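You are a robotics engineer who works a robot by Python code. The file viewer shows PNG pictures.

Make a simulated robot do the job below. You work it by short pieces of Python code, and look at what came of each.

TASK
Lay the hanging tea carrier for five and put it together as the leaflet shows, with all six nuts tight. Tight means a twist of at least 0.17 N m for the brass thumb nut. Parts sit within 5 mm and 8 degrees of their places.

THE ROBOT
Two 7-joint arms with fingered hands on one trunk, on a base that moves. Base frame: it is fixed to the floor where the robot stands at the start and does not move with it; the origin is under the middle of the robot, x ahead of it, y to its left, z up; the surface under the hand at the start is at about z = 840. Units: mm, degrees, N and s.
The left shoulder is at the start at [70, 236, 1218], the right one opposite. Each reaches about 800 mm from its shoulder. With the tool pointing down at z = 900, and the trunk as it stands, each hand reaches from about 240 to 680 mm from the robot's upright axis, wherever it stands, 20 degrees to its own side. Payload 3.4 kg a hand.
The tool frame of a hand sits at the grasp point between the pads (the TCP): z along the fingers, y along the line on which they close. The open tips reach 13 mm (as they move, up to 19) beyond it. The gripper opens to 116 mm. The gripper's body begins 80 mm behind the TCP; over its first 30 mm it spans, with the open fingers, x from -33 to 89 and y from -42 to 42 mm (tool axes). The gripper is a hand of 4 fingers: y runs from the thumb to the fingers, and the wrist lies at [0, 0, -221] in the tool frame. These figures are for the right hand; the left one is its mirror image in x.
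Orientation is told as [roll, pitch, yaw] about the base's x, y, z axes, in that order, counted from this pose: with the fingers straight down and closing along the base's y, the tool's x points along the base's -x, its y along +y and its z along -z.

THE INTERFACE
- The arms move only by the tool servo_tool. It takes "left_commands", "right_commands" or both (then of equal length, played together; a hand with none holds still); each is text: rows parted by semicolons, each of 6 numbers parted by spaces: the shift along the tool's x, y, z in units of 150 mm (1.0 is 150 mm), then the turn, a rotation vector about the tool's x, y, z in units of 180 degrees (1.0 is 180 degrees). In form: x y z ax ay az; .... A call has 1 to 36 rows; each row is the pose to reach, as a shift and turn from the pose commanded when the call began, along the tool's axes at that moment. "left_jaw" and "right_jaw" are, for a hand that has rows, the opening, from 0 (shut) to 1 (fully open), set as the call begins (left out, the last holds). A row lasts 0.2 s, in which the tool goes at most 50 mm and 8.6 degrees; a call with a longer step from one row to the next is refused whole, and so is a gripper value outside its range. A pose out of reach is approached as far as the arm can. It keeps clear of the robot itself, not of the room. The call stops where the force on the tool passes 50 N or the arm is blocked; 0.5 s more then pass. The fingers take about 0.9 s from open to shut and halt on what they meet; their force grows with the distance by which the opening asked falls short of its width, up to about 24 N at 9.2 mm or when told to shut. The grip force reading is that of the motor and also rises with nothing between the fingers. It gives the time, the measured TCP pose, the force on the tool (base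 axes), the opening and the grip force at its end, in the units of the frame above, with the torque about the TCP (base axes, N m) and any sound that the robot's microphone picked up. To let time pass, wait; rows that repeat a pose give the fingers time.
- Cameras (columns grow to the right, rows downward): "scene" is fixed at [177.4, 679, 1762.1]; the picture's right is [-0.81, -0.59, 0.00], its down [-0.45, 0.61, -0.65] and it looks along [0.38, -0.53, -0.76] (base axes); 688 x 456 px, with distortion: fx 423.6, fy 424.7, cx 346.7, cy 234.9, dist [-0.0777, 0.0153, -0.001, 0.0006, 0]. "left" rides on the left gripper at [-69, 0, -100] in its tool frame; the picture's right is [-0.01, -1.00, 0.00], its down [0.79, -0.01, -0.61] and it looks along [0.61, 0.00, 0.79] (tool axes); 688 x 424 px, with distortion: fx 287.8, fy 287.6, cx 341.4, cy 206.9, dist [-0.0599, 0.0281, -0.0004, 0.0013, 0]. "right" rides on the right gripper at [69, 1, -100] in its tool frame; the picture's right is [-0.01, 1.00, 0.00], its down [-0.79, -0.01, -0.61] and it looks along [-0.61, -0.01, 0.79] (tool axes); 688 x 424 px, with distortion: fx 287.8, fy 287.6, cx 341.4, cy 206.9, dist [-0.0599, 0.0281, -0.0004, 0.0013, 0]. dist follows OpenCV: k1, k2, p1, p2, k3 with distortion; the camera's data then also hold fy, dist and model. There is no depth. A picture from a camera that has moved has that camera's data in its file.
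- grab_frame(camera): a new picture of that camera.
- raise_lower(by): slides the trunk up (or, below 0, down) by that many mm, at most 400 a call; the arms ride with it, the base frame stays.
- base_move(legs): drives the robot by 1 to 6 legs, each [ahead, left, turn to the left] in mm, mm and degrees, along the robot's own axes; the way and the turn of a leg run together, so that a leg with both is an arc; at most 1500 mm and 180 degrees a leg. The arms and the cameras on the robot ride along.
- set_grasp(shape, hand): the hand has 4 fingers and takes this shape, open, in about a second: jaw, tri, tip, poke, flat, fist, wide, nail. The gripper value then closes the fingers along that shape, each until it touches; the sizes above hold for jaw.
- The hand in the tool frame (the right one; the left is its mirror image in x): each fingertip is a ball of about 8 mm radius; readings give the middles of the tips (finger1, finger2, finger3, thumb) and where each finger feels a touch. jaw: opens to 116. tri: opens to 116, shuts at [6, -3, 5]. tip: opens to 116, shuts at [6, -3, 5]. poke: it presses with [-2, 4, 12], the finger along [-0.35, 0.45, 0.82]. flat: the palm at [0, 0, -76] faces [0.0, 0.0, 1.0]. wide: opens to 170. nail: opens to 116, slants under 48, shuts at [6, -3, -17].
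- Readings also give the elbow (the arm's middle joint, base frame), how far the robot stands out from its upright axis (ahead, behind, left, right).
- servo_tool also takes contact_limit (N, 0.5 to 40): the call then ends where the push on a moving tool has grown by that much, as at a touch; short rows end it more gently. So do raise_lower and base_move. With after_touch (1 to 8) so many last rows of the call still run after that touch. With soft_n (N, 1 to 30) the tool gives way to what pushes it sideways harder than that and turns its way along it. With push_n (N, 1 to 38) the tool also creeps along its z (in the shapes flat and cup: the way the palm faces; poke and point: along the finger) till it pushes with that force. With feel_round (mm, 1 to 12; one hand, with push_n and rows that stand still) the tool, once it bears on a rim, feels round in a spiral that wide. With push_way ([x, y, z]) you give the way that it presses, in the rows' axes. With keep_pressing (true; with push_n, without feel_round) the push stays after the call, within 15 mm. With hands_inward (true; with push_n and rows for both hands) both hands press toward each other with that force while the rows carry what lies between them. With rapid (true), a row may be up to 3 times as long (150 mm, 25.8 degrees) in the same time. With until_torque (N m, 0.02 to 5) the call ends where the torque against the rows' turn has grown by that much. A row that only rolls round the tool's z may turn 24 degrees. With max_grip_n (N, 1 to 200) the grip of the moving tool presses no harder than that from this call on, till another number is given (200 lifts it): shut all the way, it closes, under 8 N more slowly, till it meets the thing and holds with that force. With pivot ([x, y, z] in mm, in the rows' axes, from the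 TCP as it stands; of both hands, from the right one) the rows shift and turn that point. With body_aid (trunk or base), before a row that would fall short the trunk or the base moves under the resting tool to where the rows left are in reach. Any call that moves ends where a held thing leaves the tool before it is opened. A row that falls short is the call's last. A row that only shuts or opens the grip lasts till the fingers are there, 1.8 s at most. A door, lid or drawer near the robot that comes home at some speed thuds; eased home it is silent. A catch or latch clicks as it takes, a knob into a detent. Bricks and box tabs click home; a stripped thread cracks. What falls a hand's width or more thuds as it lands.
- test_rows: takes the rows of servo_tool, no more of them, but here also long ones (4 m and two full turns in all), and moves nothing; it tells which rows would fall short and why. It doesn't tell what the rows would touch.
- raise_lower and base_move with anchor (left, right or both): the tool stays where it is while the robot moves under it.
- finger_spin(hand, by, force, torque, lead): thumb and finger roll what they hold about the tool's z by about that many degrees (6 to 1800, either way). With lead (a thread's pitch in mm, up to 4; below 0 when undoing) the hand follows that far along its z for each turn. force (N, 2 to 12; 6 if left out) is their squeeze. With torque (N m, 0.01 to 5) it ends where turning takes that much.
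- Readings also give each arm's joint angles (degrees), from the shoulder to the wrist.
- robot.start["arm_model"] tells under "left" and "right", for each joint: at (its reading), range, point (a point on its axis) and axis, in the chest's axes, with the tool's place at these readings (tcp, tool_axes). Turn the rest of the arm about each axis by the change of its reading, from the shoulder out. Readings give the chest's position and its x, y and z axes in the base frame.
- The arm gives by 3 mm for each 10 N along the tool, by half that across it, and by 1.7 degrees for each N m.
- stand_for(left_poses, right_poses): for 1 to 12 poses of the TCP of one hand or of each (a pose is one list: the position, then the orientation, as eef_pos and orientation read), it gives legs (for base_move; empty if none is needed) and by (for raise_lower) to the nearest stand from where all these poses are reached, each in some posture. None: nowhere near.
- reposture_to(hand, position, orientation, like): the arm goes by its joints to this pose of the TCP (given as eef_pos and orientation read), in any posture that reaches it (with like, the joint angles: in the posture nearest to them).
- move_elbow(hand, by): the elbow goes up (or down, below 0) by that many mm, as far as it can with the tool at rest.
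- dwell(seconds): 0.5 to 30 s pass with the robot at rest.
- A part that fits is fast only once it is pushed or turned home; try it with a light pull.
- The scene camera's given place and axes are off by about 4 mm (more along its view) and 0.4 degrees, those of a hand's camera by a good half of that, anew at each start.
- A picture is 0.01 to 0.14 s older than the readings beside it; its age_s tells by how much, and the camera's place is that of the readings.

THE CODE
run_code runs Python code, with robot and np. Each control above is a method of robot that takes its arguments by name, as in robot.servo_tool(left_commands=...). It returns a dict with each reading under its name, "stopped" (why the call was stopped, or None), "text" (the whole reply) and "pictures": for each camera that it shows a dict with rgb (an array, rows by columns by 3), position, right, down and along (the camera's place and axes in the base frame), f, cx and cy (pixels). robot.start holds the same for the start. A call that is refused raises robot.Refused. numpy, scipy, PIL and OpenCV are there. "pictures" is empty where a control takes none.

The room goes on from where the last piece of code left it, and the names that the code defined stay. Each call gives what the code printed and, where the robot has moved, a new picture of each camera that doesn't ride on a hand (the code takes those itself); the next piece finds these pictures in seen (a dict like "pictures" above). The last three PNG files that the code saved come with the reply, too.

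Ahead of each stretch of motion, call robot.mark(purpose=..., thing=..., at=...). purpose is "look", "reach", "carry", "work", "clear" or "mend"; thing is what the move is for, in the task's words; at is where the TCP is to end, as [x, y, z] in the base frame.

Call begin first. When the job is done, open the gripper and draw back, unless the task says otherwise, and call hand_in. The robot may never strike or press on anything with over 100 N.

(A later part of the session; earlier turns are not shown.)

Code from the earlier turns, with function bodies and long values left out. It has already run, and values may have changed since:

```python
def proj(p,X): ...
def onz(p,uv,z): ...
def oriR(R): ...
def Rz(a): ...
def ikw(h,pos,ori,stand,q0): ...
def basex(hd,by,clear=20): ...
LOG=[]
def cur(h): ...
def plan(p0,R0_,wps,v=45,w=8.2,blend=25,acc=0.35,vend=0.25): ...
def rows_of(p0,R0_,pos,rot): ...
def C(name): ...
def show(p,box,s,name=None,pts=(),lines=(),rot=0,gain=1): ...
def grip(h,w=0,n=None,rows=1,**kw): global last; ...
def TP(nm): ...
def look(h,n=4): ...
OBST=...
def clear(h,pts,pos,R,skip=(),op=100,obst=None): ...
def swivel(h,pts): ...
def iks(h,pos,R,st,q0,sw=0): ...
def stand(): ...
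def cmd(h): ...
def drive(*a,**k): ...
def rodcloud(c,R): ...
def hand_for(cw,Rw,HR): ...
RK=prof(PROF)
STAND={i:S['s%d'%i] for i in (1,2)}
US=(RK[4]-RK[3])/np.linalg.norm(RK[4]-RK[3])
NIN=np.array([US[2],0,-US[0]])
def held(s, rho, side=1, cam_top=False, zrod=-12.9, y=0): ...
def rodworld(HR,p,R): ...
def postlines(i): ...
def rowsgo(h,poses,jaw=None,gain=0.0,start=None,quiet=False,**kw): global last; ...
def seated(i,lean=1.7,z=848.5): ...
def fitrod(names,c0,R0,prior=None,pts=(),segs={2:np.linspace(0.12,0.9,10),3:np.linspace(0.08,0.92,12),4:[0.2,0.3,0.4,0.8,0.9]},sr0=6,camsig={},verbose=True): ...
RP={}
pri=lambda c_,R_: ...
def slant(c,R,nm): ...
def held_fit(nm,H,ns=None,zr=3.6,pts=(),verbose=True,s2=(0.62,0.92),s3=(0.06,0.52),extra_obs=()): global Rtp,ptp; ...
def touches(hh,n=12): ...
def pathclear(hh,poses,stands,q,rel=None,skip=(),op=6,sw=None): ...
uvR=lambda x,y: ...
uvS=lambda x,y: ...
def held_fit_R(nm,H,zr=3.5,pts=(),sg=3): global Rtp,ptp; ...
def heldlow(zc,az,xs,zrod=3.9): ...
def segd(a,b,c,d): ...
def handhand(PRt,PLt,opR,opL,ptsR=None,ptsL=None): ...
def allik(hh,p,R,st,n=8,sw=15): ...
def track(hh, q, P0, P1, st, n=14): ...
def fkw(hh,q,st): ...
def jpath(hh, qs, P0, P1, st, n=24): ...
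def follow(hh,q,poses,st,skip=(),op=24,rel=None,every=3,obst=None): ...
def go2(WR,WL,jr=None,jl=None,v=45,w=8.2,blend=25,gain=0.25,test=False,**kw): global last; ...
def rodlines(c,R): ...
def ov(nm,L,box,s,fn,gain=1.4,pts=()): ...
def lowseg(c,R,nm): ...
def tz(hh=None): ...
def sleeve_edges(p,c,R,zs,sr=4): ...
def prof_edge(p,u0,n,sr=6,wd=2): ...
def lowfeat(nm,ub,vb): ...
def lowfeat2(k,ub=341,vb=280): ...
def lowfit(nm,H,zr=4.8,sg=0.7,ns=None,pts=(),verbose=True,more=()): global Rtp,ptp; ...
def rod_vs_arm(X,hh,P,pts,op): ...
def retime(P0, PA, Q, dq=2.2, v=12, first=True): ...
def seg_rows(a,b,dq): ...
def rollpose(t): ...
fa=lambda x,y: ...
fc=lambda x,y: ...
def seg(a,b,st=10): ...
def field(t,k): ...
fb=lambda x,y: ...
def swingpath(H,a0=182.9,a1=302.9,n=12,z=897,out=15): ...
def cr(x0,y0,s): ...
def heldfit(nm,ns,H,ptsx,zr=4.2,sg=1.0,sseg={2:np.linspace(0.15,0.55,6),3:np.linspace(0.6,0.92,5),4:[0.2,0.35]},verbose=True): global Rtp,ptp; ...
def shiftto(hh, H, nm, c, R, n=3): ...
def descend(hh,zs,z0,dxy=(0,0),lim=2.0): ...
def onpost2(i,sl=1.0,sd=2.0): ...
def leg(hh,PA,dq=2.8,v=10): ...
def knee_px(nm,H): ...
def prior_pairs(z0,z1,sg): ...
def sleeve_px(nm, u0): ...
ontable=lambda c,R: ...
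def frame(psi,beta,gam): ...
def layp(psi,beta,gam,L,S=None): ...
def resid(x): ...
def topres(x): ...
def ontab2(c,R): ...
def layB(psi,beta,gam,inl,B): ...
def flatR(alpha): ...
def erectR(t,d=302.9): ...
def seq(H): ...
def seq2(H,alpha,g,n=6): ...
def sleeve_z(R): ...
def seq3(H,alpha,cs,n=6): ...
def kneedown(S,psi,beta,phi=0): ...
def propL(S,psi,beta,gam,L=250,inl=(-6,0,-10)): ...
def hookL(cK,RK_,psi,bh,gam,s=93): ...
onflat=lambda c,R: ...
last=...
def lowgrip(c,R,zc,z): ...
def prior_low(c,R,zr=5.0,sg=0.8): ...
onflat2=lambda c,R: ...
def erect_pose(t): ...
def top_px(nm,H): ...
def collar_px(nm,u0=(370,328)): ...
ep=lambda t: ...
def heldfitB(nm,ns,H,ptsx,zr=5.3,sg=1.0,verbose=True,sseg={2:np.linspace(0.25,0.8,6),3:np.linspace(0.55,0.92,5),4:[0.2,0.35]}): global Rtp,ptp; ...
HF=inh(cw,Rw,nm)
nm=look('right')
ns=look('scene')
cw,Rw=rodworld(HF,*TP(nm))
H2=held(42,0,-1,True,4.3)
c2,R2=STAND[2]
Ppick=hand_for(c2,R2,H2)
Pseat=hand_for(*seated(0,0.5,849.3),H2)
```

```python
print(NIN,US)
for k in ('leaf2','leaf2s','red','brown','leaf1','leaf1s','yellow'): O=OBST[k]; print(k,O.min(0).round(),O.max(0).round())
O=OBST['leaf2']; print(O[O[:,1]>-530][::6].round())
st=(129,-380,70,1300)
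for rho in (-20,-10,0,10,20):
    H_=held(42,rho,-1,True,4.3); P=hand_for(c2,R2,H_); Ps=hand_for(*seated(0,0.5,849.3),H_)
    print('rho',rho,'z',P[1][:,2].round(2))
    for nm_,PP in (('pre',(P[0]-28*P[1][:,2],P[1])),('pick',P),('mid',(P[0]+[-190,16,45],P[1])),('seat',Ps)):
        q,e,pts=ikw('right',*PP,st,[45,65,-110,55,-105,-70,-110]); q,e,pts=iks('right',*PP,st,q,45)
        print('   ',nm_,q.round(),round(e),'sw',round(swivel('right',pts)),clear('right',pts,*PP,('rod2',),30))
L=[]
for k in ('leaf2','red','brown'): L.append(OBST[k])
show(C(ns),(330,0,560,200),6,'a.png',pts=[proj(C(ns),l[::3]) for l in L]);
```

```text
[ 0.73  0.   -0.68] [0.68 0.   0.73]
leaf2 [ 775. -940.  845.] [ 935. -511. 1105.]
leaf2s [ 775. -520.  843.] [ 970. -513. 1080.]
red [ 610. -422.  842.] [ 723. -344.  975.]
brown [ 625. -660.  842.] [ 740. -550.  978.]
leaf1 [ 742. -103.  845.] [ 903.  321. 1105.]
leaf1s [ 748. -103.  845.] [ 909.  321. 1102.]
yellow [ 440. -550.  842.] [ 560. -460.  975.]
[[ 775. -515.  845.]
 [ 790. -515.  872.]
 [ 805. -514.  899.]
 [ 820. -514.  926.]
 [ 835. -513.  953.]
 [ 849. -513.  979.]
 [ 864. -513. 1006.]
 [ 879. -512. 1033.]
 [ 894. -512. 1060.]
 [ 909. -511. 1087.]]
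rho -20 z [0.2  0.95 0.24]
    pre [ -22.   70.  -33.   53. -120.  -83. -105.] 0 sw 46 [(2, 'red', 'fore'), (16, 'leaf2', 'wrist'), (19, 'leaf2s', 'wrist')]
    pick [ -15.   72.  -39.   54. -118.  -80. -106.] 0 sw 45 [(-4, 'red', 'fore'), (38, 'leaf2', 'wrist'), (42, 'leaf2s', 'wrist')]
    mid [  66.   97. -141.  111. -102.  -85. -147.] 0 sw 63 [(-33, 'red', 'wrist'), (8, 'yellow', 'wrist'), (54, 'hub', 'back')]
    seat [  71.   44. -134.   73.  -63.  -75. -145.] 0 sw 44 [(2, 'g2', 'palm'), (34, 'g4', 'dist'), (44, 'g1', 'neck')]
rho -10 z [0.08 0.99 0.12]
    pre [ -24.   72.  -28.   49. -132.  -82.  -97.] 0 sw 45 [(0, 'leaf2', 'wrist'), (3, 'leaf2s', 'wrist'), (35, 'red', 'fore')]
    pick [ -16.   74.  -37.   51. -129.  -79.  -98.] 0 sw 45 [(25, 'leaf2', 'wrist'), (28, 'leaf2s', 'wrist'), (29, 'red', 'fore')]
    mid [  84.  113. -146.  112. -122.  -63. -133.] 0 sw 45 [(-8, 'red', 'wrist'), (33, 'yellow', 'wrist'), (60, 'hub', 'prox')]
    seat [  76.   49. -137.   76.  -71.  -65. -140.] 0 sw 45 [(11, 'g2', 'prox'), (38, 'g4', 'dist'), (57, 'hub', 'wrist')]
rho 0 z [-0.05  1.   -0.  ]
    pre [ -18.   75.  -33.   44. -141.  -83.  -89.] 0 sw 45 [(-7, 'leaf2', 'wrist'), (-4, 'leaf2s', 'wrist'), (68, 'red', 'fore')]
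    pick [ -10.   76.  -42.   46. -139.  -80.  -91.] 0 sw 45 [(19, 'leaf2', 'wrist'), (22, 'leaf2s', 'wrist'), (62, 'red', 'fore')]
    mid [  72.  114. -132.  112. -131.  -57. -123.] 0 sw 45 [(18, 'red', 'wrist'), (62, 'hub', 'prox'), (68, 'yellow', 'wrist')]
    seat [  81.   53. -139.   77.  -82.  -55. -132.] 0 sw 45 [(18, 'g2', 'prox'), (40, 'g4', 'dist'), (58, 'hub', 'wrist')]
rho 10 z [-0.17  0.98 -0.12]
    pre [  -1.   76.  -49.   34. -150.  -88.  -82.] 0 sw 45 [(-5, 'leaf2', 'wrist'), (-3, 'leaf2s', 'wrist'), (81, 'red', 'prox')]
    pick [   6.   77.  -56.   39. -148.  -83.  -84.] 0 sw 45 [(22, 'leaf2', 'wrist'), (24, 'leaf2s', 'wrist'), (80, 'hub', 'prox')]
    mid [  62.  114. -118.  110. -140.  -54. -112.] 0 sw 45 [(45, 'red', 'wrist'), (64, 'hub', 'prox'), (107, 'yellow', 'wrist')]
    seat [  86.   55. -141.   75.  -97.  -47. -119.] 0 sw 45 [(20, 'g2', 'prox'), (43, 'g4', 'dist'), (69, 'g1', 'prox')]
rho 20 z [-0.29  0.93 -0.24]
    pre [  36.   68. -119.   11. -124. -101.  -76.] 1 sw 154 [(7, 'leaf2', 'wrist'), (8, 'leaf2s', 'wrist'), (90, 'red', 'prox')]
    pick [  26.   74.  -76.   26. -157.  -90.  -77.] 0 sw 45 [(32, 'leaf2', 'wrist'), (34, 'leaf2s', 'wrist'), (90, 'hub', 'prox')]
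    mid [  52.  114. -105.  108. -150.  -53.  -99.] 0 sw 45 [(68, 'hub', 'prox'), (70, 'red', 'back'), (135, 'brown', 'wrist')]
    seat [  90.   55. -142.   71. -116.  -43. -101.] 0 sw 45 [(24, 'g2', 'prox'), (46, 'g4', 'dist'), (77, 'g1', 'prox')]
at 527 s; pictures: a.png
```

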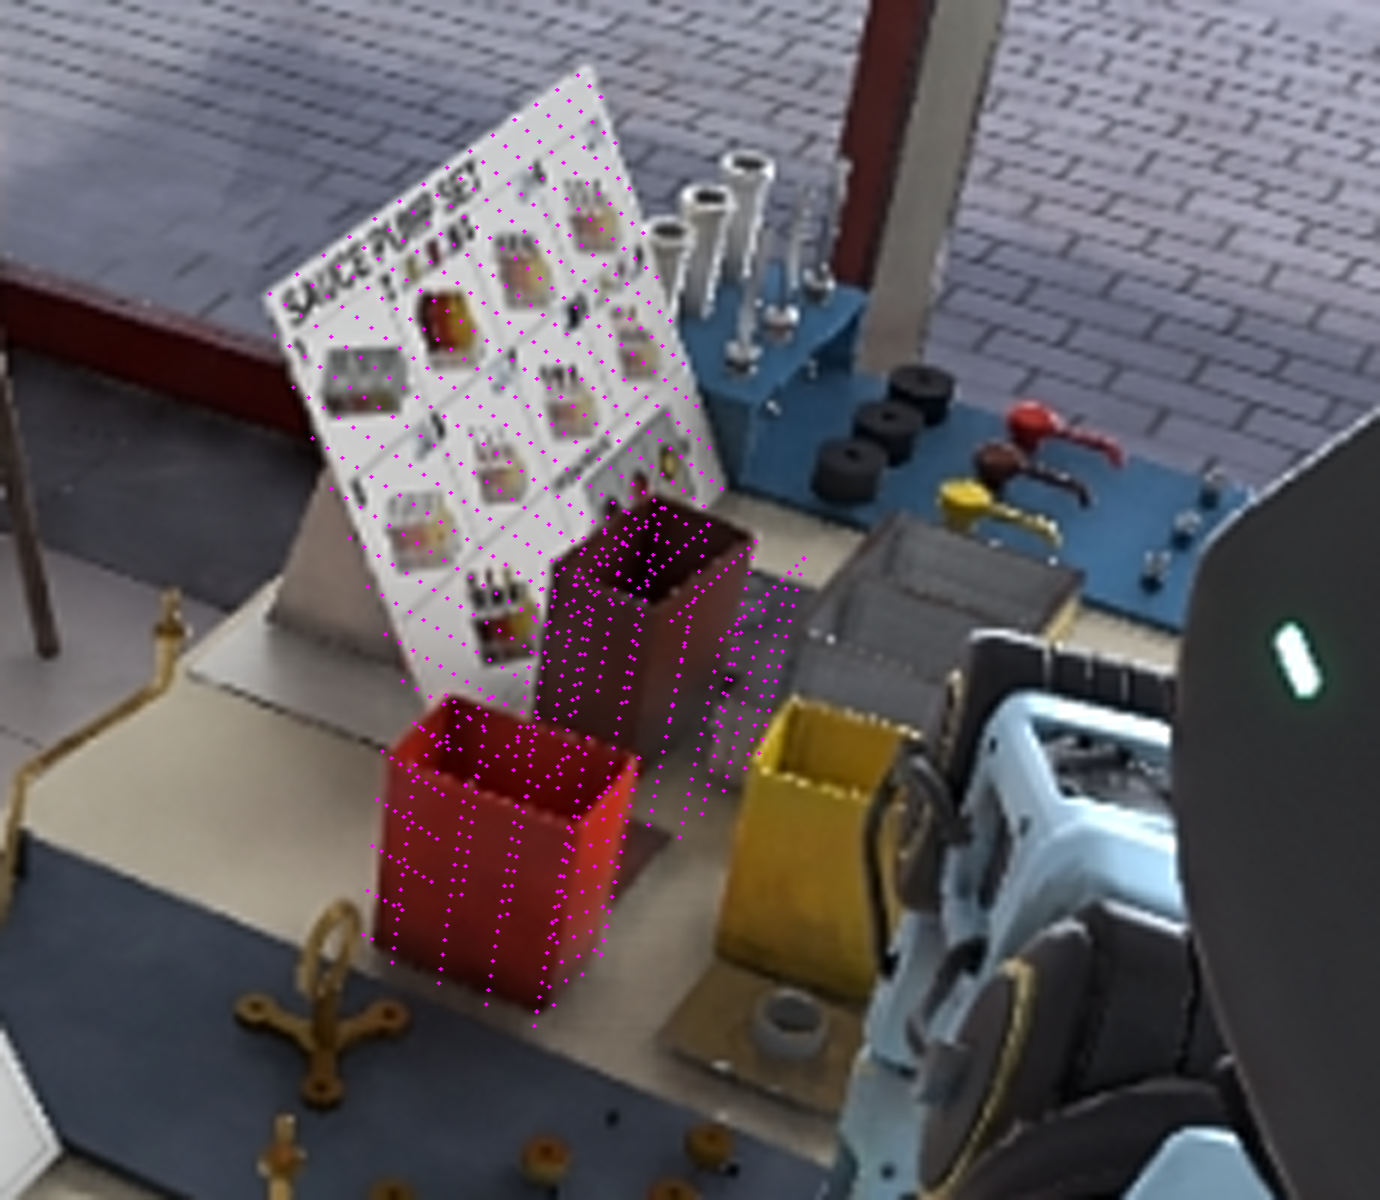

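```python
st2=(129,-380,70,1300)
H2=held(42,8,-1,True,4.3); Ppick=hand_for(c2,R2,H2); Pseat=hand_for(*seated(0,0.5,849.3),H2)
rel2=(rodcloud(H2[0],H2[1]))
Rk=Ppick[1]
Ppre=(Ppick[0]+Rk@[50,0,-32],Rk); Ptr=(Ppick[0]+[-85,-15,140],Rk)
W2=[Ppre,(Ppick[0]+Rk@[12,0,-8],Rk),Ppick]
W3=[(Ppick[0]+[0,0,44],Rk),(hand_for([722,-190,897],seated(0,0.5)[1],H2)),hand_for([720.2,104.3,899],seated(0,0.5)[1],H2),Pseat]
for sw in (45,60,75):
    q,e,pts=ikw('right',*Ptr,st2,[45,65,-110,55,-105,-70,-110]); q,e,pts=iks('right',*Ptr,st2,q,sw); print('sw',sw,q.round(),pts[3].round())
    pos,rot=plan(*Ptr,W2,30,8); Q,_=follow('right',q,list(zip(pos,rot)),st2,('rod2',),40,every=2)
    pos,rot=plan(*Ppick,W3,25,8); Q,_=follow('right',Q[-1],list(zip(pos,rot)),st2,('rod2',),4,rel=rel2,every=4)
```

```text
sw 45 [  48.  120.  -96.   96. -143.  -66.  -90.] [ 583. -560. 1372.]
0 [ 754. -230. 1139.] [  48.  118.  -97.   94. -143.  -67.  -91.] e 0 sw 46 (96, 'leaf2', 'wrist') 
2 [ 777. -238. 1095.] [  49.  108. -104.   81. -140.  -73.  -93.] e 0 sw 51 (55, 'leaf2', 'wrist') 
4 [ 806. -242. 1044.] [  48.   94. -113.   63. -132.  -82.  -95.] e 0 sw 61 (13, 'leaf2', 'wrist') 
6 [ 830. -218. 1013.] [  45.   81. -116.   44. -124.  -87.  -92.] e 0 sw 68 (18, 'leaf2', 'wrist') 
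7 [ 834. -214. 1008.] [  44.   78. -116.   41. -123.  -88.  -91.] e 0 sw 69 (21, 'leaf2', 'wrist') 
0 [ 834. -214. 1017.] [  46.   80. -116.   43. -125.  -87.  -91.] e 0 sw 67 (21, 'leaf2', 'wrist') (103, 'leaf1')
4 [ 772. -209. 1053.] [  55.  100. -112.   78. -137.  -71.  -97.] e 0 sw 51 (60, 'leaf2', 'wrist') (92, 'leaf1s')
8 [ 676. -200. 1054.] [  55.  110. -113.  104. -135.  -60. -110.] e 0 sw 49 (40, 'red', 'wrist') (24, 'hub')
12 [ 646. -123. 1055.] [  59.  104. -110.  109. -129.  -47. -116.] e 0 sw 39 (41, 'red', 'wrist') (45, 'leaf1')
16 [ 646.  -27. 1056.] [  64.   90. -107.  103. -121.  -37. -118.] e 0 sw 28 (78, 'hub', 'wrist') (42, 'leaf1')
20 [ 645.   70. 1057.] [  67.   74. -103.   90. -116.  -31. -117.] e 0 sw 21 (68, 'g2', 'prox') (38, 'g2')
24 [ 645.   96. 1007.] [  63.   63. -104.   76. -115.  -36. -117.] e 0 sw 23 (21, 'g2', 'prox') (16, 'leaf1')
sw 60 [  24.  120.  -85.   96. -129.  -73.  -98.] [ 597. -522. 1401.]
0 [ 754. -230. 1139.] [  24.  118.  -86.   94. -130.  -74.  -98.] e 0 sw 60 (96, 'leaf2', 'wrist') 
2 [ 777. -238. 1095.] [  24.  108.  -88.   81. -130.  -78.  -98.] e 0 sw 62 (55, 'leaf2', 'wrist') 
4 [ 806. -242. 1044.] [  23.   94.  -90.   63. -129.  -83.  -96.] e 0 sw 64 (13, 'leaf2', 'wrist') 
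6 [ 830. -218. 1013.] [  25.   81.  -89.   44. -132.  -85.  -90.] e 0 sw 60 (17, 'leaf2', 'wrist') 
7 [ 834. -214. 1008.] [  25.   79.  -88.   41. -133.  -85.  -89.] e 0 sw 59 (21, 'leaf2', 'wrist') 
0 [ 834. -214. 1017.] [  26.   81.  -88.   44. -133.  -84.  -89.] e 0 sw 58 (21, 'leaf2', 'wrist') (103, 'leaf1')
4 [ 772. -209. 1053.] [  26.   99.  -89.   78. -130.  -74. -100.] e 0 sw 59 (60, 'leaf2', 'wrist') (92, 'leaf1s')
8 [ 676. -200. 1054.] [  26.  108.  -93.  104. -125.  -67. -117.] e 0 sw 61 (40, 'red', 'wrist') (24, 'hub')
12 [ 646. -123. 1055.] [  30.  103.  -86.  109. -121.  -52. -121.] e 0 sw 47 (41, 'red', 'wrist') (45, 'leaf1')
16 [ 646.  -27. 1056.] [  35.   90.  -78.  103. -121.  -37. -118.] e 0 sw 28 (78, 'hub', 'wrist') (42, 'leaf1')
20 [ 645.   70. 1057.] [  43.   73.  -74.   90. -129.  -26. -110.] e 0 sw 11 (68, 'g2', 'prox') (38, 'g2')
24 [ 645.   96. 1007.] [  44.   63.  -77.   76. -133.  -30. -109.] e 0 sw 10 (21, 'g2', 'prox') (16, 'leaf1')
sw 75 [   1.  122.  -75.   96. -117.  -82. -104.] [ 609. -476. 1420.]
0 [ 754. -230. 1139.] [   1.  120.  -75.   94. -118.  -82. -104.] e 0 sw 75 (96, 'leaf2', 'wrist') 
2 [ 777. -238. 1095.] [  -1.  109.  -73.   81. -120.  -84. -102.] e 0 sw 74 (55, 'leaf2', 'wrist') 
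4 [ 806. -242. 1044.] [  -1.   94.  -69.   63. -126.  -84.  -97.] e 0 sw 68 (13, 'leaf2', 'wrist') 
6 [ 830. -218. 1013.] [   5.   81.  -62.   45. -140.  -83.  -88.] e 0 sw 52 (17, 'leaf2', 'wrist') 
7 [ 834. -214. 1008.] [   8.   78.  -62.   41. -142.  -83.  -86.] e 0 sw 49 (21, 'leaf2', 'wrist') 
0 [ 834. -214. 1017.] [   7.   80.  -62.   43. -141.  -82.  -87.] e 0 sw 50 (21, 'leaf2', 'wrist') (103, 'leaf1')
4 [ 772. -209. 1053.] [  -1.  101.  -68.   78. -124.  -77. -103.] e 0 sw 66 (60, 'leaf2', 'wrist') (92, 'leaf1s')
8 [ 676. -200. 1054.] [  -1.  109.  -73.  104. -116.  -73. -121.] e 0 sw 72 (40, 'red', 'wrist') (24, 'hub')
12 [ 646. -123. 1055.] [   2.  105.  -64.  109. -114.  -58. -124.] e 0 sw 54 (41, 'red', 'wrist') (45, 'leaf1')
16 [ 646.  -27. 1056.] [   8.   90.  -50.  103. -121.  -37. -118.] e 0 sw 27 (78, 'hub', 'wrist') (42, 'leaf1')
20 [ 645.   70. 1057.] [  25.   71.  -51.   90. -145.  -22. -100.] e 0 sw 3 (68, 'g2', 'prox') (38, 'g2')
24 [ 645.   96. 1007.] [  30.   60.  -57.   76. -152.  -26.  -98.] e 0 sw -1 (21, 'g2', 'prox') (16, 'leaf1')
at 527 s; pictures: none, as the robot has not moved
```

```python
q,e,pts=ikw('right',*Ptr,st2,[45,65,-110,55,-105,-70,-110]); qtr,e,pts=iks('right',*Ptr,st2,q,45)
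p0,R0=cmd('right'); st=stand(); q0=np.array(last['right_joint angles'])
A=[(p0+R0@[0,0,-z],R0) for z in (6,18,34)]
Q,_=follow('right',q0,A,st,every=0); q1=Q[-1]
P1_=(A[-1][0]+R0@[0,0,-22]+[0,0,60],R0); q2,e,_=ikw('right',*P1_,st,q1)
print(q1.round(),q2.round(),qtr.round(),fkw('right',qtr,st)[0].round())
off=fkw('right',q0,st)[0]-cur('right')[0]; print('model offset',off)
W=[A[-1],P1_]
for t in np.linspace(0.1,1,10):
    qq=q2+(qtr-q2)*t; qq[:4]=q2[:4]+(qtr[:4]-q2[:4])*min(1,t*1.0); qq[1]=q2[1]+(qtr[1]-q2[1])*min(1,t*2); qq[4:]=q2[4:]+(qtr[4:]-q2[4:])*t
    p_,R_,_=fkw('right',qq,st); W.append((p_,R_)); 
pos,rot=plan(p0,R0,W,40,8.3); print(len(pos))
Q,_=follow('right',q0,list(zip(pos,rot)),st,(),26,every=2)
```

```text
[  6.  79. -97. 108. -97. -84. 104.] [   4.   92.  -99.  121. -100.  -86.  102.] [  48.  120.  -96.   96. -143.  -66.  -90.] [ 588.    9. 1215.]
model offset [ 0.17 -0.81  0.05]
37
0 [475. 175. 999.] [  8.  79. -95. 108. -96. -81. 104.] e 0 sw 83 (11, 'g3', 'prox') 
2 [ 443.  156. 1048.] [   5.   89.  -98.  119. -100.  -86.  102.] e 0 sw 98 (45, 'P1', 'dist') 
4 [ 453.  144. 1072.] [   5.   94.  -97.  120. -103.  -86.   92.] e 0 sw 94 (43, 'P1', 'dist') 
6 [ 467.  134. 1084.] [   6.   98.  -96.  119. -105.  -85.   81.] e 0 sw 89 (30, 'P1', 'dist') 
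8 [ 480.  122. 1097.] [   8.  101.  -95.  117. -107.  -84.   70.] e 0 sw 85 (23, 'P1', 'dist') 
10 [ 492.  110. 1110.] [   9.  104.  -94.  116. -109.  -83.   59.] e 0 sw 82 (15, 'P2', 'dist') 
12 [ 503.   97. 1124.] [  10.  107.  -93.  114. -111.  -82.   48.] e 0 sw 80 (6, 'P2', 'dist') 
14 [ 513.   83. 1138.] [  11.  110.  -92.  113. -113.  -82.   37.] e 0 sw 78 (14, 'P2', 'dist') 
16 [ 521.   69. 1153.] [  12.  113.  -92.  112. -114.  -81.   25.] e 0 sw 77 (1, 'P2', 'dist') 
18 [ 528.   53. 1168.] [  14.  117.  -91.  110. -116.  -81.   14.] e 0 sw 75 (25, 'P2', 'dist') 
20 [ 535.   39. 1182.] [  15.  119.  -91.  109. -117.  -80.    2.] e 0 sw 74 (35, 'P2', 'dist') 
22 [ 541.   37. 1187.] [  17.  119.  -91.  107. -119.  -79.  -11.] e 0 sw 71 (41, 'P2', 'dist') 
24 [ 548.   35. 1191.] [  19.  119.  -90.  105. -122.  -78.  -24.] e 0 sw 69 (51, 'P2', 'dist') 
26 [ 555.   32. 1195.] [  21.  119.  -89.  103. -124.  -77.  -38.] e 0 sw 66 (65, 'P2', 'dist') 
28 [ 562.   28. 1199.] [  23.  119.  -89.  102. -126.  -76.  -51.] e 0 sw 64 (66, 'P2', 'dist') 
30 [ 570.   24. 1204.] [  25.  119.  -89.  100. -128.  -74.  -64.] e 0 sw 61 (68, 'P2', 'dist') 
32 [ 577.   18. 1208.] [  28.  119.  -89.   98. -130.  -73.  -77.] e 0 sw 59 (71, 'P2', 'prox') 
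34 [ 584.   11. 1213.] [  30.  119.  -88.   97. -132.  -71.  -90.] e 0 sw 56 (79, 'P2', 'prox') 
36 [ 588.    9. 1215.] [  31.  119.  -88.   96. -133.  -71.  -96.] e 0 sw 55 (84, 'P2', 'prox')
at 527 s; pictures: none, as the robot has not moved
```

```python
W0=list(W)
base=[np.array(x,float) for x in ([443,156,1048],[425,128,1110],[428,90,1170],[465,45,1212],[530,10,1222])]
u=np.r_[0,np.cumsum([np.linalg.norm(b-a) for a,b in zip(base[:-1],base[1:])])]; u/=u[-1]
W=[A[-1],(base[0],R0)]
for t,(p_,R_) in zip(np.linspace(0.1,1,10),W0[2:]):
    tt=1-(1-t)**1.35
    W.append((np.array([np.interp(tt,u,[b[j] for b in base]) for j in range(3)]),R_))
pos,rot=plan(p0,R0,W,40,8.5); print(len(pos))
Q,PT_=follow('right',q0,list(zip(pos,rot)),st,(),22,every=2)
print('elbow',PT_[-1][3].round(), 'wrist',PT_[-1][5].round())
# drive sweep
qe=Q[-1]
bx,by,bh=last['robot x, y, heading']; th=70-bh; d=Rz(-bh-th/2)[:2,:2]@np.array([129-bx,-380-by])*np.radians(th/2)/np.sin(np.radians(th/2))
x=np.array([bx,by],float); hd=bh
for k in range(1,41):
    x=x+Rz(hd+th/80)[:2,:2]@d/40; hd+=th/40
    if k%5==0:
        s_=(x[0],x[1],hd,st[3]); p_,R_,pts=fkw('right',qe,s_); pl=fkw('left',last['left_joint angles'],s_)
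        print(k,np.round(s_),'basex',round(basex(hd,x[1])),p_.round(),clear('right',pts,p_,R_,(),22)[0],'left',pl[0].round(),pl[2][3].round())
```

```text
36
0 [476. 175. 999.] [  8.  79. -95. 108. -96. -81. 104.] e 0 sw 83 (10, 'P1', 'dist') 
2 [ 443.  156. 1048.] [   5.   89.  -98.  118. -100.  -86.  101.] e 0 sw 98 (46, 'P1', 'dist') 
4 [ 437.  146. 1070.] [   4.   93.  -99.  120. -104.  -88.   87.] e 0 sw 100 (57, 'P1', 'dist') 
6 [ 431.  137. 1089.] [   3.   97.  -99.  121. -108.  -89.   73.] e 0 sw 101 (67, 'P1', 'dist') 
8 [ 427.  129. 1107.] [   3.  101. -100.  122. -111.  -91.   60.] e 0 sw 101 (70, 'P1', 'dist') 
10 [ 426.  119. 1125.] [   3.  106. -101.  123. -114.  -91.   46.] e 0 sw 100 (74, 'P1', 'dist') 
12 [ 427.  108. 1142.] [   4.  111. -101.  123. -116.  -92.   34.] e 0 sw 99 (80, 'P2', 'dist') 
14 [ 428.   97. 1158.] [   5.  115. -101.  124. -118.  -92.   21.] e 0 sw 97 (87, 'P2', 'dist') 
16 [ 431.   87. 1173.] [   6.  119. -102.  124. -119.  -92.    8.] e 0 sw 95 (85, 'P2', 'dist') 
18 [ 440.   75. 1184.] [   8.  123. -102.  123. -120.  -90.   -4.] e 0 sw 92 (79, 'P2', 'dist') 
20 [ 450.   63. 1195.] [  10.  126. -101.  122. -121.  -89.  -15.] e 0 sw 88 (83, 'P2', 'dist') 
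22 [ 460.   51. 1206.] [  13.  128. -100.  119. -123.  -89.  -26.] e 0 sw 85 (86, 'P2', 'dist') 
24 [ 474.   41. 1212.] [  15.  128.  -99.  116. -124.  -87.  -38.] e 0 sw 80 (81, 'P2', 'dist') 
26 [ 488.   33. 1216.] [  18.  128.  -98.  113. -126.  -85.  -50.] e 0 sw 76 (81, 'P2', 'dist') 
28 [ 502.   25. 1218.] [  21.  128.  -96.  110. -127.  -83.  -62.] e 0 sw 72 (88, 'P2', 'dist') 
30 [ 514.   19. 1220.] [  24.  128.  -96.  107. -129.  -81.  -75.] e 0 sw 69 (83, 'P2', 'dist') 
32 [ 523.   14. 1221.] [  27.  127.  -95.  106. -131.  -78.  -89.] e 0 sw 65 (83, 'P2', 'dist') 
34 [ 529.   11. 1222.] [  30.  127.  -95.  105. -132.  -76. -100.] e 0 sw 63 (86, 'P2', 'dist') 
35 [ 530.   10. 1222.] [  30.  127.  -95.  105. -133.  -76. -102.] e 0 sw 63 (87, 'P2', 'dist') 
elbow [ 230.  -58. 1489.] wrist [ 384. -155. 1244.]
5 [  44.  293.   26. 1367.] basex 102 [ 538.  -32. 1222.] (116, 'P2', 'dist') left [   3.  762. 1041.] [ -62.  725. 1555.]
10 [  24.  195.   32. 1367.] basex 101 [ 551.  -74. 1222.] (150, 'P2', 'dist') left [ -68.  658. 1041.] [-128.  614. 1555.]
15 [  15.   97.   39. 1367.] basex 101 [ 568. -113. 1222.] (187, 'P2', 'dist') left [-127.  546. 1041.] [-182.  496. 1555.]
20 [  16.   -3.   45. 1367.] basex 103 [ 589. -151. 1222.] (186, 'rod2', 'prox') left [-173.  429. 1041.] [-223.  373. 1555.]
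25 [  29. -101.   51. 1367.] basex 107 [ 614. -186. 1222.] (161, 'rod2', 'dist') left [-207.  307. 1041.] [-250.  246. 1555.]
30 [  52. -197.   57. 1367.] basex 113 [ 643. -218. 1222.] (138, 'rod2', 'dist') left [-227.  183. 1041.] [-263.  117. 1555.]
35 [  85. -291.   64. 1367.] basex 120 [ 676. -247. 1222.] (122, 'rod2', 'dist') left [-233.   57. 1041.] [-262.  -12. 1555.]
40 [ 129. -380.   70. 1367.] basex 129 [ 711. -272. 1222.] (108, 'rod2', 'dist') left [-225.  -69. 1041.] [-247. -141. 1555.]
at 527 s; pictures: none, as the robot has not moved
```

```python
robot.mark(purpose='clear',thing='second arm on the left post',at=[530,10,1222])
grip('right',23,rows=2)
nm=look('right'); ns=look('scene')
RP[1]=fitrod([nm,ns],*seated(1,1.0,849.3),prior=onpost2(1),segs={2:np.linspace(0.3,0.9,8),3:np.linspace(0.08,0.92,14),4:[0.2,0.3,0.4,0.8,0.9]})
OBST['P1']=rodcloud(*RP[1]); slant(*RP[1],nm)
ov(nm,rodlines(*RP[1]),(150,0,550,424),2,'c.png',1.2);
```

```text
t 528.6 stopped None base [74.0, 387.0, 19.9] chest z 1366.8
right [486.7, 181.1, 998.9] [87.0, -47.6, -57.7] F [0.2, -0.2, 0.7] T [-0.01, -0.03, 0.01] w 23.1 g 0.1 q [8.8, 78.3, -94.6, 107.5, -95.3, -79.9, 103.9]
  tips [[18.8, 20.4, 4.7], [-19.1, 19.2, 5.1], [-19.3, -19.0, 5.6], [18.6, -20.2, 5.5]] {}
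rms 0.96 bot [454.8 241.  850.5] +- [0.6 0.5 0.8] z_rod [ 0.9 -1.2] dir 303.4 +- [0.4 0.5 1. ] cam [ 0.  -0.2 -0.4 -0.1 -0.   0. ]
{'R96': 20, 'S64': 21} tip [ 530.5  126.9 1114. ] collar [ 530.2  127.3 1092.7]
slant in tool [array([-19. ,  -3.1,   6.6]), array([19. , -1.9,  6. ])] s 29.0
at 529 s; pictures: scene, c.png
```

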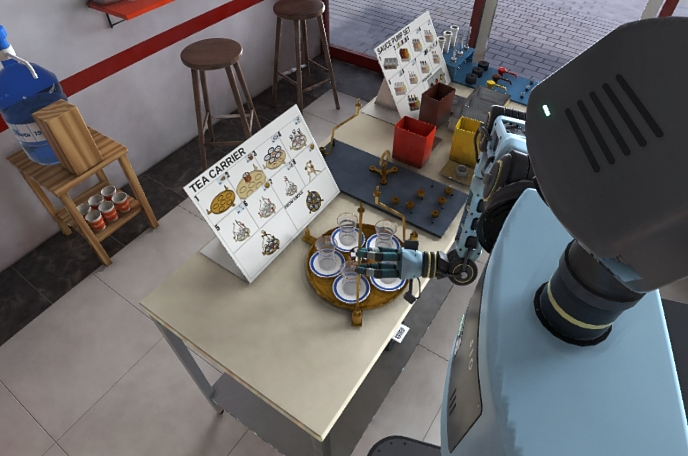

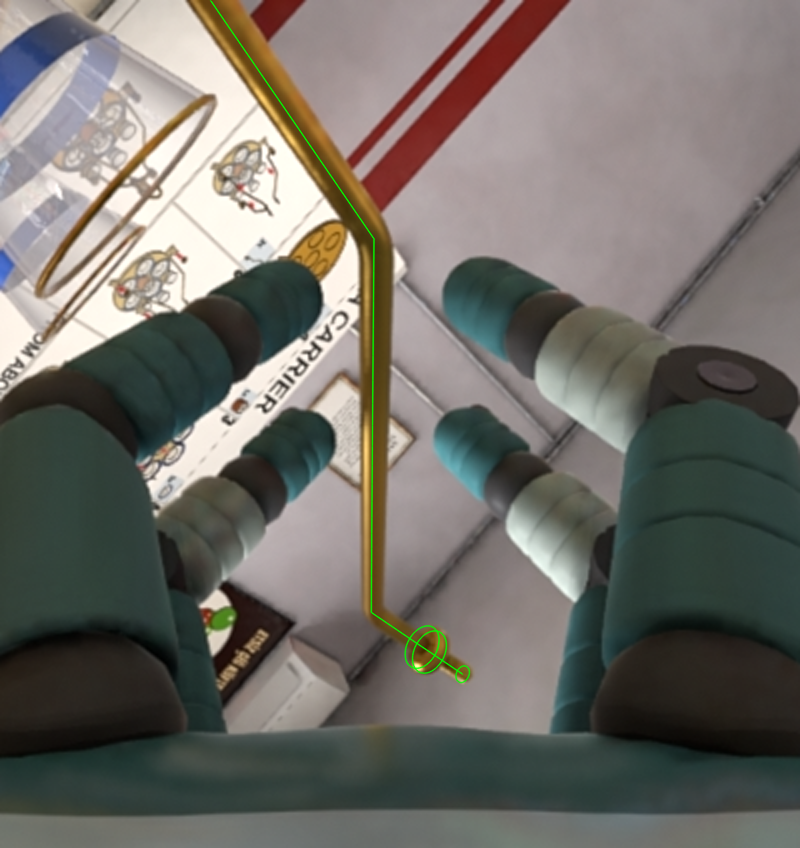

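```python
print(pos[:3].round(), (pos[:3]-p0)@R0)
rows=list(zip(pos,rot))
print(robot.test_rows(right_commands=rows_of(*cmd('right'),pos,rot))['text'])
rowsgo('right',rows)
nm=look('right'); ns=look('scene'); nl=look('left')
show(C(nm),(0,0,688,424),1.5,'a.png'); show(C(nl),(0,0,688,424),1.5,'b.png');
```

```text
[[ 476.  175.  999.]
 [ 455.  163. 1011.]
 [ 443.  156. 1048.]] [[ -0.2    0.18 -13.78]
 [ -8.61   7.84 -37.49]
 [-35.27  31.49 -53.53]]
right hand would fall short: row 25, 26, 27, 28, 29, 30, 31, 32, 33, 34, 35, 36 (row 25: joint 6, 7 at its end (1 is at the shoulder); short by 4.0 mm and 134.0 degrees; another posture of the arm reaches the last pose; with body_aid the robot looks for a place from which the rows are in reach)
right fingertips at the last pose, as now bent (base frame): [[534.0, 14.0, 1248.0], [552.0, -5.0, 1221.0], [530.0, 11.0, 1194.0], [511.0, 31.0, 1221.0]]
t 536.8 stopped None base [74.0, 387.0, 19.9] chest z 1367.0
right [528.6, 8.4, 1220.7] [81.9, 45.4, -47.8] F [-0.5, 0.0, 0.6] T [-0.03, 0.0, -0.01] w 23.2 g 0.1 q [34.1, 127.7, -97.2, 104.3, -134.8, -75.2, -100.3]
  err [-1.4 -1.6 -1.3]
at 537 s; pictures: scene, a.png, b.png
```

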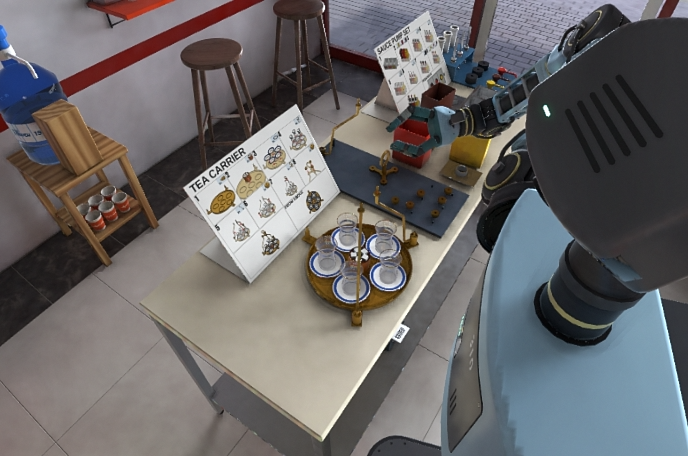

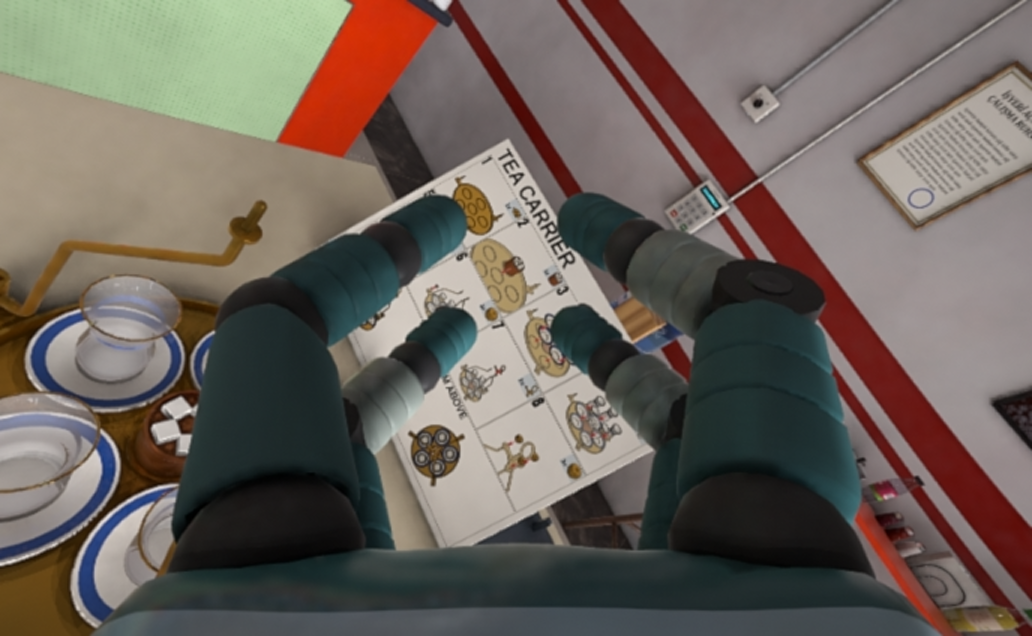

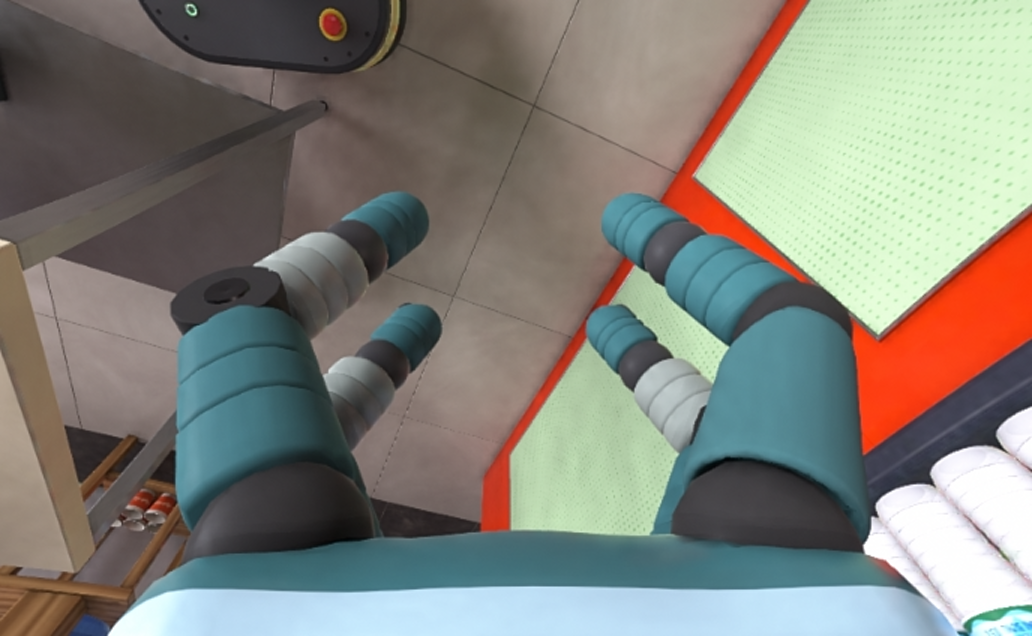

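```python
for uv in [(755,50),(680,170),(485,480)]: print(onz(C(nl),np.array(uv)/1.5,0).round())
print(onz(C(nl),np.array([(900,440),(1020,340)][0])/1.5,900), onz(C(nl),np.array((1020,340))/1.5,900))
# earlier stands
import re
S=[]
for t in LOG:
    m=re.search(r'robot x, y, heading[^\[]*\[([^\]]*)\]',t)
    if m and (not S or S[-1]!=m.group(1)): S.append(m.group(1))
print(S); print(LOG[-1])
```

```text
[-174. 1366.    0.]
[ 130. 1381.    0.]
[1602. 1457.    0.]
[ 156.92 1282.51  900.  ] [  40.64 1258.37  900.  ]
['79.9, 1.7, -0.1', '79.8, 1.7, -0.1', '79.9, 1.7, -0.1', '79.8, 1.7, -0.1', '79.9, 1.7, -0.1', '79.8, 1.7, -0.1', '79.9, 1.7, -0.1', '79.8, 1.7, -0.1', '79.9, 1.7, -0.1', '117.8, -251.0, 58.6', '117.8, -250.9, 58.6', '81.3, 263.5, -57.5', '81.2, 263.5, -57.5', '81.3, 263.5, -57.5', '113.1, -168.9, 66.7', '113.0, -168.9, 66.7', '112.9, -168.9, 66.7', '113.0, -168.9, 66.7', '117.5, -281.4, 66.6', '101.4, -4.3, -40.0', '101.3, -4.3, -40.0', '101.3, -4.4, -40.0', '104.6, -296.6, 35.0', '22.6, 102.0, -28.0', '22.6, 102.1, -28.0', '22.5, 102.1, -28.0', '22.6, 102.1, -28.0', '74.0, 386.9, 19.9', '74.0, 387.0, 19.9']
time: 536.8
left_eef_pos: [85.4, 858.1, 1039.7]
left_orientation: [0.0, -3.0, -155.0]
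left_ft_force: [-0.4, -0.3, -1.0]
left_wrist_torque: [0.03, 0.02, 0.0]
left_grip_width: 46.2
left_finger_force: 0.0
left_shape: jaw
left_fingertips: [[-18.5, 30.6, 4.2], [18.6, 31.0, 4.8], [19.3, -31.9, 5.3], [-18.6, -30.8, 3.5]]
left_joint angles: [-3.8, 138.8, -61.6, 139.5, -81.1, 17.7, 107.9]
left_elbow: [14.7, 830.8, 1554.4]
right_eef_pos: [528.6, 8.4, 1220.7]
right_orientation: [81.9, 45.4, -47.8]
right_ft_force: [-0.5, 0.0, 0.6]
right_wrist_torque: [-0.03, 0.0, -0.01]
right_grip_width: 23.2
right_finger_force: 0.1
right_shape: jaw
right_fingertips: [[18.8, 20.4, 4.7], [-19.1, 19.2, 5.1], [-19.3, -19.0, 5.6], [18.6, -20.2, 5.5]]
right_joint angles: [34.1, 127.7, -97.2, 104.3, -134.8, -75.2, -100.3]
right_elbow: [221.9, -58.4, 1486.9]
right joints allow a turn about the tool's z of: [290.0, -90.0]
trunk travel left (down, up): [-873.0, 67.0]
robot x, y, heading: [74.0, 387.0, 19.9]
stands out: [328.0, 263.0, 510.0, 676.0]
chest position: [75.2, 388.9, 1367.0]
chest axes: [[0.9409, 0.3387, -0.0005], [-0.3387, 0.9409, 0.0004], [0.0006, -0.0003, 1.0]]
at 537 s; pictures: none, as the robot has not moved
```

```python
robot.mark(purpose='reach',thing='third arm on its peg',at=Ppick[0].round().tolist())
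drive(125,-380,70)
nm=look('right'); ns=look('scene'); print(nm,ns)
ov(nm,rodlines(c2,R2),(0,0,688,424),2,'a.png',1.2);
```

```text
leg [-522.26 -597.72] 50.1
t 541.2 stopped None base [110.1, -367.4, 68.9] chest z 1366.3
left [-234.1, -49.1, 1040.5] [0.0, -3.2, -106.0] F [-0.1, -0.2, -0.5] T [-0.02, -0.03, 0.03] w 46.2 g 0.1 q [-3.8, 138.8, -61.5, 139.5, -81.1, 17.7, 107.9]
right [696.7, -272.5, 1220.4] [82.0, 45.4, 1.3] F [-0.2, -0.7, 0.2] T [-0.03, -0.01, 0.01] w 23.2 g 0.0 q [34.1, 127.7, -97.2, 104.4, -134.7, -75.1, -100.4]
  >> cut short: leg 1
R98 S66
at 541 s; pictures: scene, a.png
```

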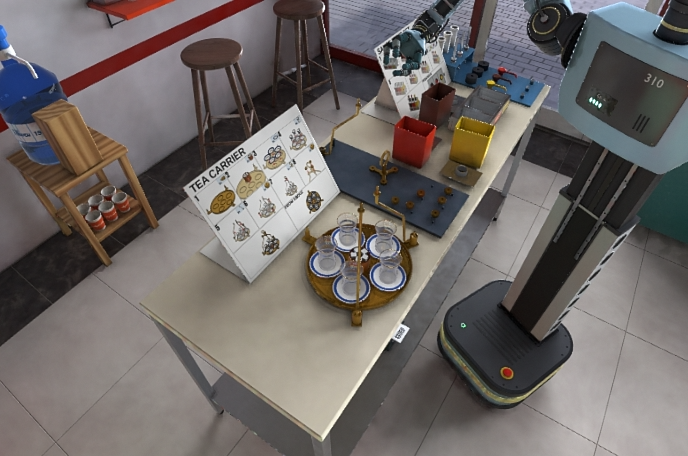

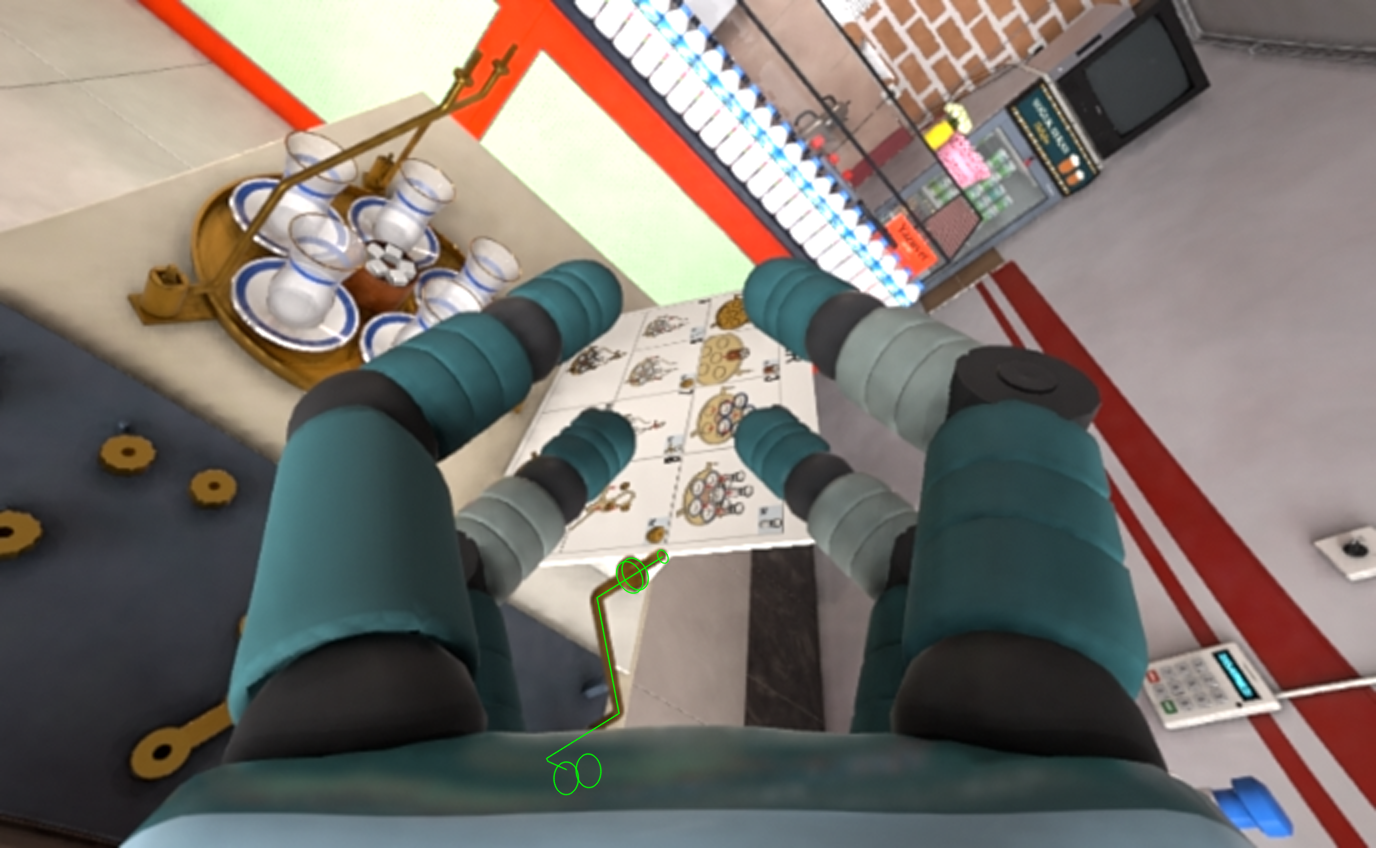

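```python
q0=np.array(last['right_joint angles']); st=stand()
W3=[(Ppick[0]+[0,0,44],Rk),(hand_for([722,-184,897],seated(0,0.5)[1],H2)),hand_for([720.2,104.3,899],seated(0,0.5)[1],H2),Pseat]
for cz in (1290,1260,1230):
    s_=(*st[:3],cz); p0,R0=cur('right'); p0=p0+[0,0,cz-st[3]]; print('cz',cz,p0.round(),clear('right',fkw('right',q0,s_)[2],p0,R0,(),24))
    pos,rot=plan(p0,R0,W2,30,8); Q,_=follow('right',q0,list(zip(pos,rot)),s_,(),24,every=2)
    pos,rot=plan(*Ppick,W3,25,8); Q,_=follow('right',Q[-1],list(zip(pos,rot)),s_,('rod2',),4,rel=rel2,every=4)
```

```text
cz 1290 [ 697. -272. 1144.] [(69, 'rod2', 'dist'), (116, 'red', 'prox'), (137, 'brown', 'wrist')]
0 [ 704. -271. 1137.] [  34.  125.  -97.  101. -135.  -75. -100.] e 0 sw 60 (61, 'rod2', 'dist') 
2 [ 741. -262. 1103.] [  35.  114.  -98.   88. -134.  -77.  -98.] e 0 sw 60 (29, 'rod2', 'dist') 
4 [ 785. -251. 1064.] [  35.  100.  -99.   68. -134.  -82.  -94.] e 0 sw 61 (19, 'rod2', 'dist') 
6 [ 821. -228. 1025.] [  35.   84. -100.   44. -131.  -87.  -88.] e 0 sw 62 (12, 'leaf2', 'wrist') 
8 [ 834. -214. 1008.] [  33.   73. -100.   28. -129.  -91.  -83.] e 0 sw 63 (10, 'rod2', 'dist') 
0 [ 834. -214. 1017.] [  35.   76. -100.   32. -131.  -90.  -84.] e 0 sw 61 (21, 'leaf2', 'wrist') (103, 'leaf1')
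4 [ 773. -207. 1053.] [  42.   98.  -99.   72. -136.  -74.  -94.] e 0 sw 53 (61, 'leaf2', 'wrist') (90, 'leaf1s')
8 [ 678. -196. 1054.] [  41.  109. -101.  100. -133.  -64. -108.] e 0 sw 53 (40, 'red', 'wrist') (29, 'hub')
12 [ 646. -121. 1055.] [  45.  104.  -96.  107. -128.  -50. -113.] e 0 sw 42 (41, 'red', 'wrist') (45, 'leaf1')
16 [ 646.  -25. 1056.] [  49.   91.  -90.  101. -127.  -37. -111.] e 0 sw 27 (78, 'hub', 'wrist') (42, 'leaf1')
20 [ 645.   71. 1057.] [  55.   75.  -87.   88. -130.  -28. -106.] e 0 sw 15 (68, 'g2', 'prox') (38, 'g2')
24 [ 645.   96. 1007.] [  52.   64.  -88.   75. -131.  -33. -107.] e 0 sw 15 (21, 'g2', 'prox') (16, 'leaf1')
cz 1260 [ 697. -272. 1114.] [(62, 'rod2', 'dist'), (86, 'red', 'prox'), (109, 'brown', 'wrist')]
0 [ 705. -271. 1109.] [  34.  125.  -97.  102. -135.  -75. -100.] e 0 sw 60 (54, 'rod2', 'dist') 
2 [ 743. -261. 1085.] [  34.  116.  -96.   89. -135.  -77.  -96.] e 0 sw 59 (28, 'rod2', 'dist') 
4 [ 788. -250. 1056.] [  35.  104.  -95.   70. -135.  -81.  -91.] e 0 sw 58 (21, 'rod2', 'dist') 
6 [ 822. -227. 1023.] [  35.   90.  -95.   51. -136.  -84.  -86.] e 0 sw 57 (12, 'leaf2', 'wrist') 
8 [ 834. -214. 1008.] [  35.   83.  -95.   41. -136.  -86.  -84.] e 0 sw 56 (10, 'rod2', 'dist') 
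0 [ 834. -214. 1017.] [  36.   85.  -94.   43. -137.  -85.  -83.] e 0 sw 55 (21, 'leaf2', 'wrist') (103, 'leaf1')
4 [ 773. -207. 1053.] [  39.  103.  -93.   77. -138.  -72.  -91.] e 0 sw 51 (61, 'leaf2', 'wrist') (90, 'leaf1s')
8 [ 678. -196. 1054.] [  40.  114.  -97.  104. -134.  -62. -105.] e 0 sw 51 (40, 'red', 'wrist') (29, 'hub')
12 [ 646. -121. 1055.] [  43.  109.  -91.  111. -129.  -48. -110.] e 0 sw 40 (41, 'red', 'wrist') (45, 'leaf1')
16 [ 646.  -25. 1056.] [  47.   95.  -83.  105. -128.  -34. -108.] e 0 sw 25 (78, 'hub', 'wrist') (42, 'leaf1')
20 [ 645.   71. 1057.] [  53.   78.  -80.   92. -135.  -24. -101.] e 0 sw 12 (68, 'g2', 'prox') (38, 'g2')
24 [ 645.   96. 1007.] [  50.   68.  -80.   81. -136.  -28. -103.] e 0 sw 11 (21, 'g2', 'prox') (16, 'leaf1')
cz 1230 [ 697. -272. 1084.] [(57, 'red', 'prox'), (59, 'rod2', 'dist'), (81, 'brown', 'wrist')]
0 [ 706. -270. 1081.] [  34.  125.  -97.  101. -135.  -75.  -99.] e 0 sw 59 (52, 'rod2', 'dist') 
2 [ 753. -259. 1065.] [  34.  116.  -94.   87. -135.  -77.  -94.] e 0 sw 58 (30, 'rod2', 'dist') 
4 [ 805. -243. 1043.] [  34.  103.  -91.   67. -137.  -81.  -87.] e 0 sw 55 (12, 'leaf2', 'wrist') 
6 [ 830. -218. 1013.] [  34.   91.  -90.   52. -139.  -82.  -83.] e 0 sw 52 (10, 'rod2', 'dist') 
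7 [ 834. -214. 1008.] [  35.   89.  -89.   49. -139.  -83.  -82.] e 0 sw 51 (10, 'rod2', 'dist') 
0 [ 834. -214. 1017.] [  35.   91.  -89.   50. -140.  -82.  -82.] e 0 sw 50 (21, 'leaf2', 'wrist') (103, 'leaf1')
4 [ 773. -207. 1053.] [  37.  108.  -89.   81. -139.  -71.  -89.] e 0 sw 49 (61, 'leaf2', 'wrist') (90, 'leaf1s')
8 [ 678. -196. 1054.] [  38.  119.  -93.  107. -134.  -61. -102.] e 0 sw 50 (40, 'red', 'wrist') (29, 'hub')
12 [ 646. -121. 1055.] [  41.  113.  -86.  114. -130.  -47. -106.] e 0 sw 39 (41, 'red', 'wrist') (45, 'leaf1')
16 [ 646.  -25. 1056.] [  44.   98.  -77.  108. -130.  -32. -104.] e 0 sw 24 (78, 'hub', 'wrist') (42, 'leaf1')
20 [ 645.   71. 1057.] [  50.   80.  -72.   96. -142.  -20.  -93.] e 0 sw 9 (68, 'g2', 'prox') (38, 'g2')
24 [ 645.   96. 1007.] [  47.   71.  -72.   85. -142.  -23.  -97.] e 0 sw 7 (21, 'g2', 'prox') (16, 'leaf1')
at 541 s; pictures: none, as the robot has not moved
```

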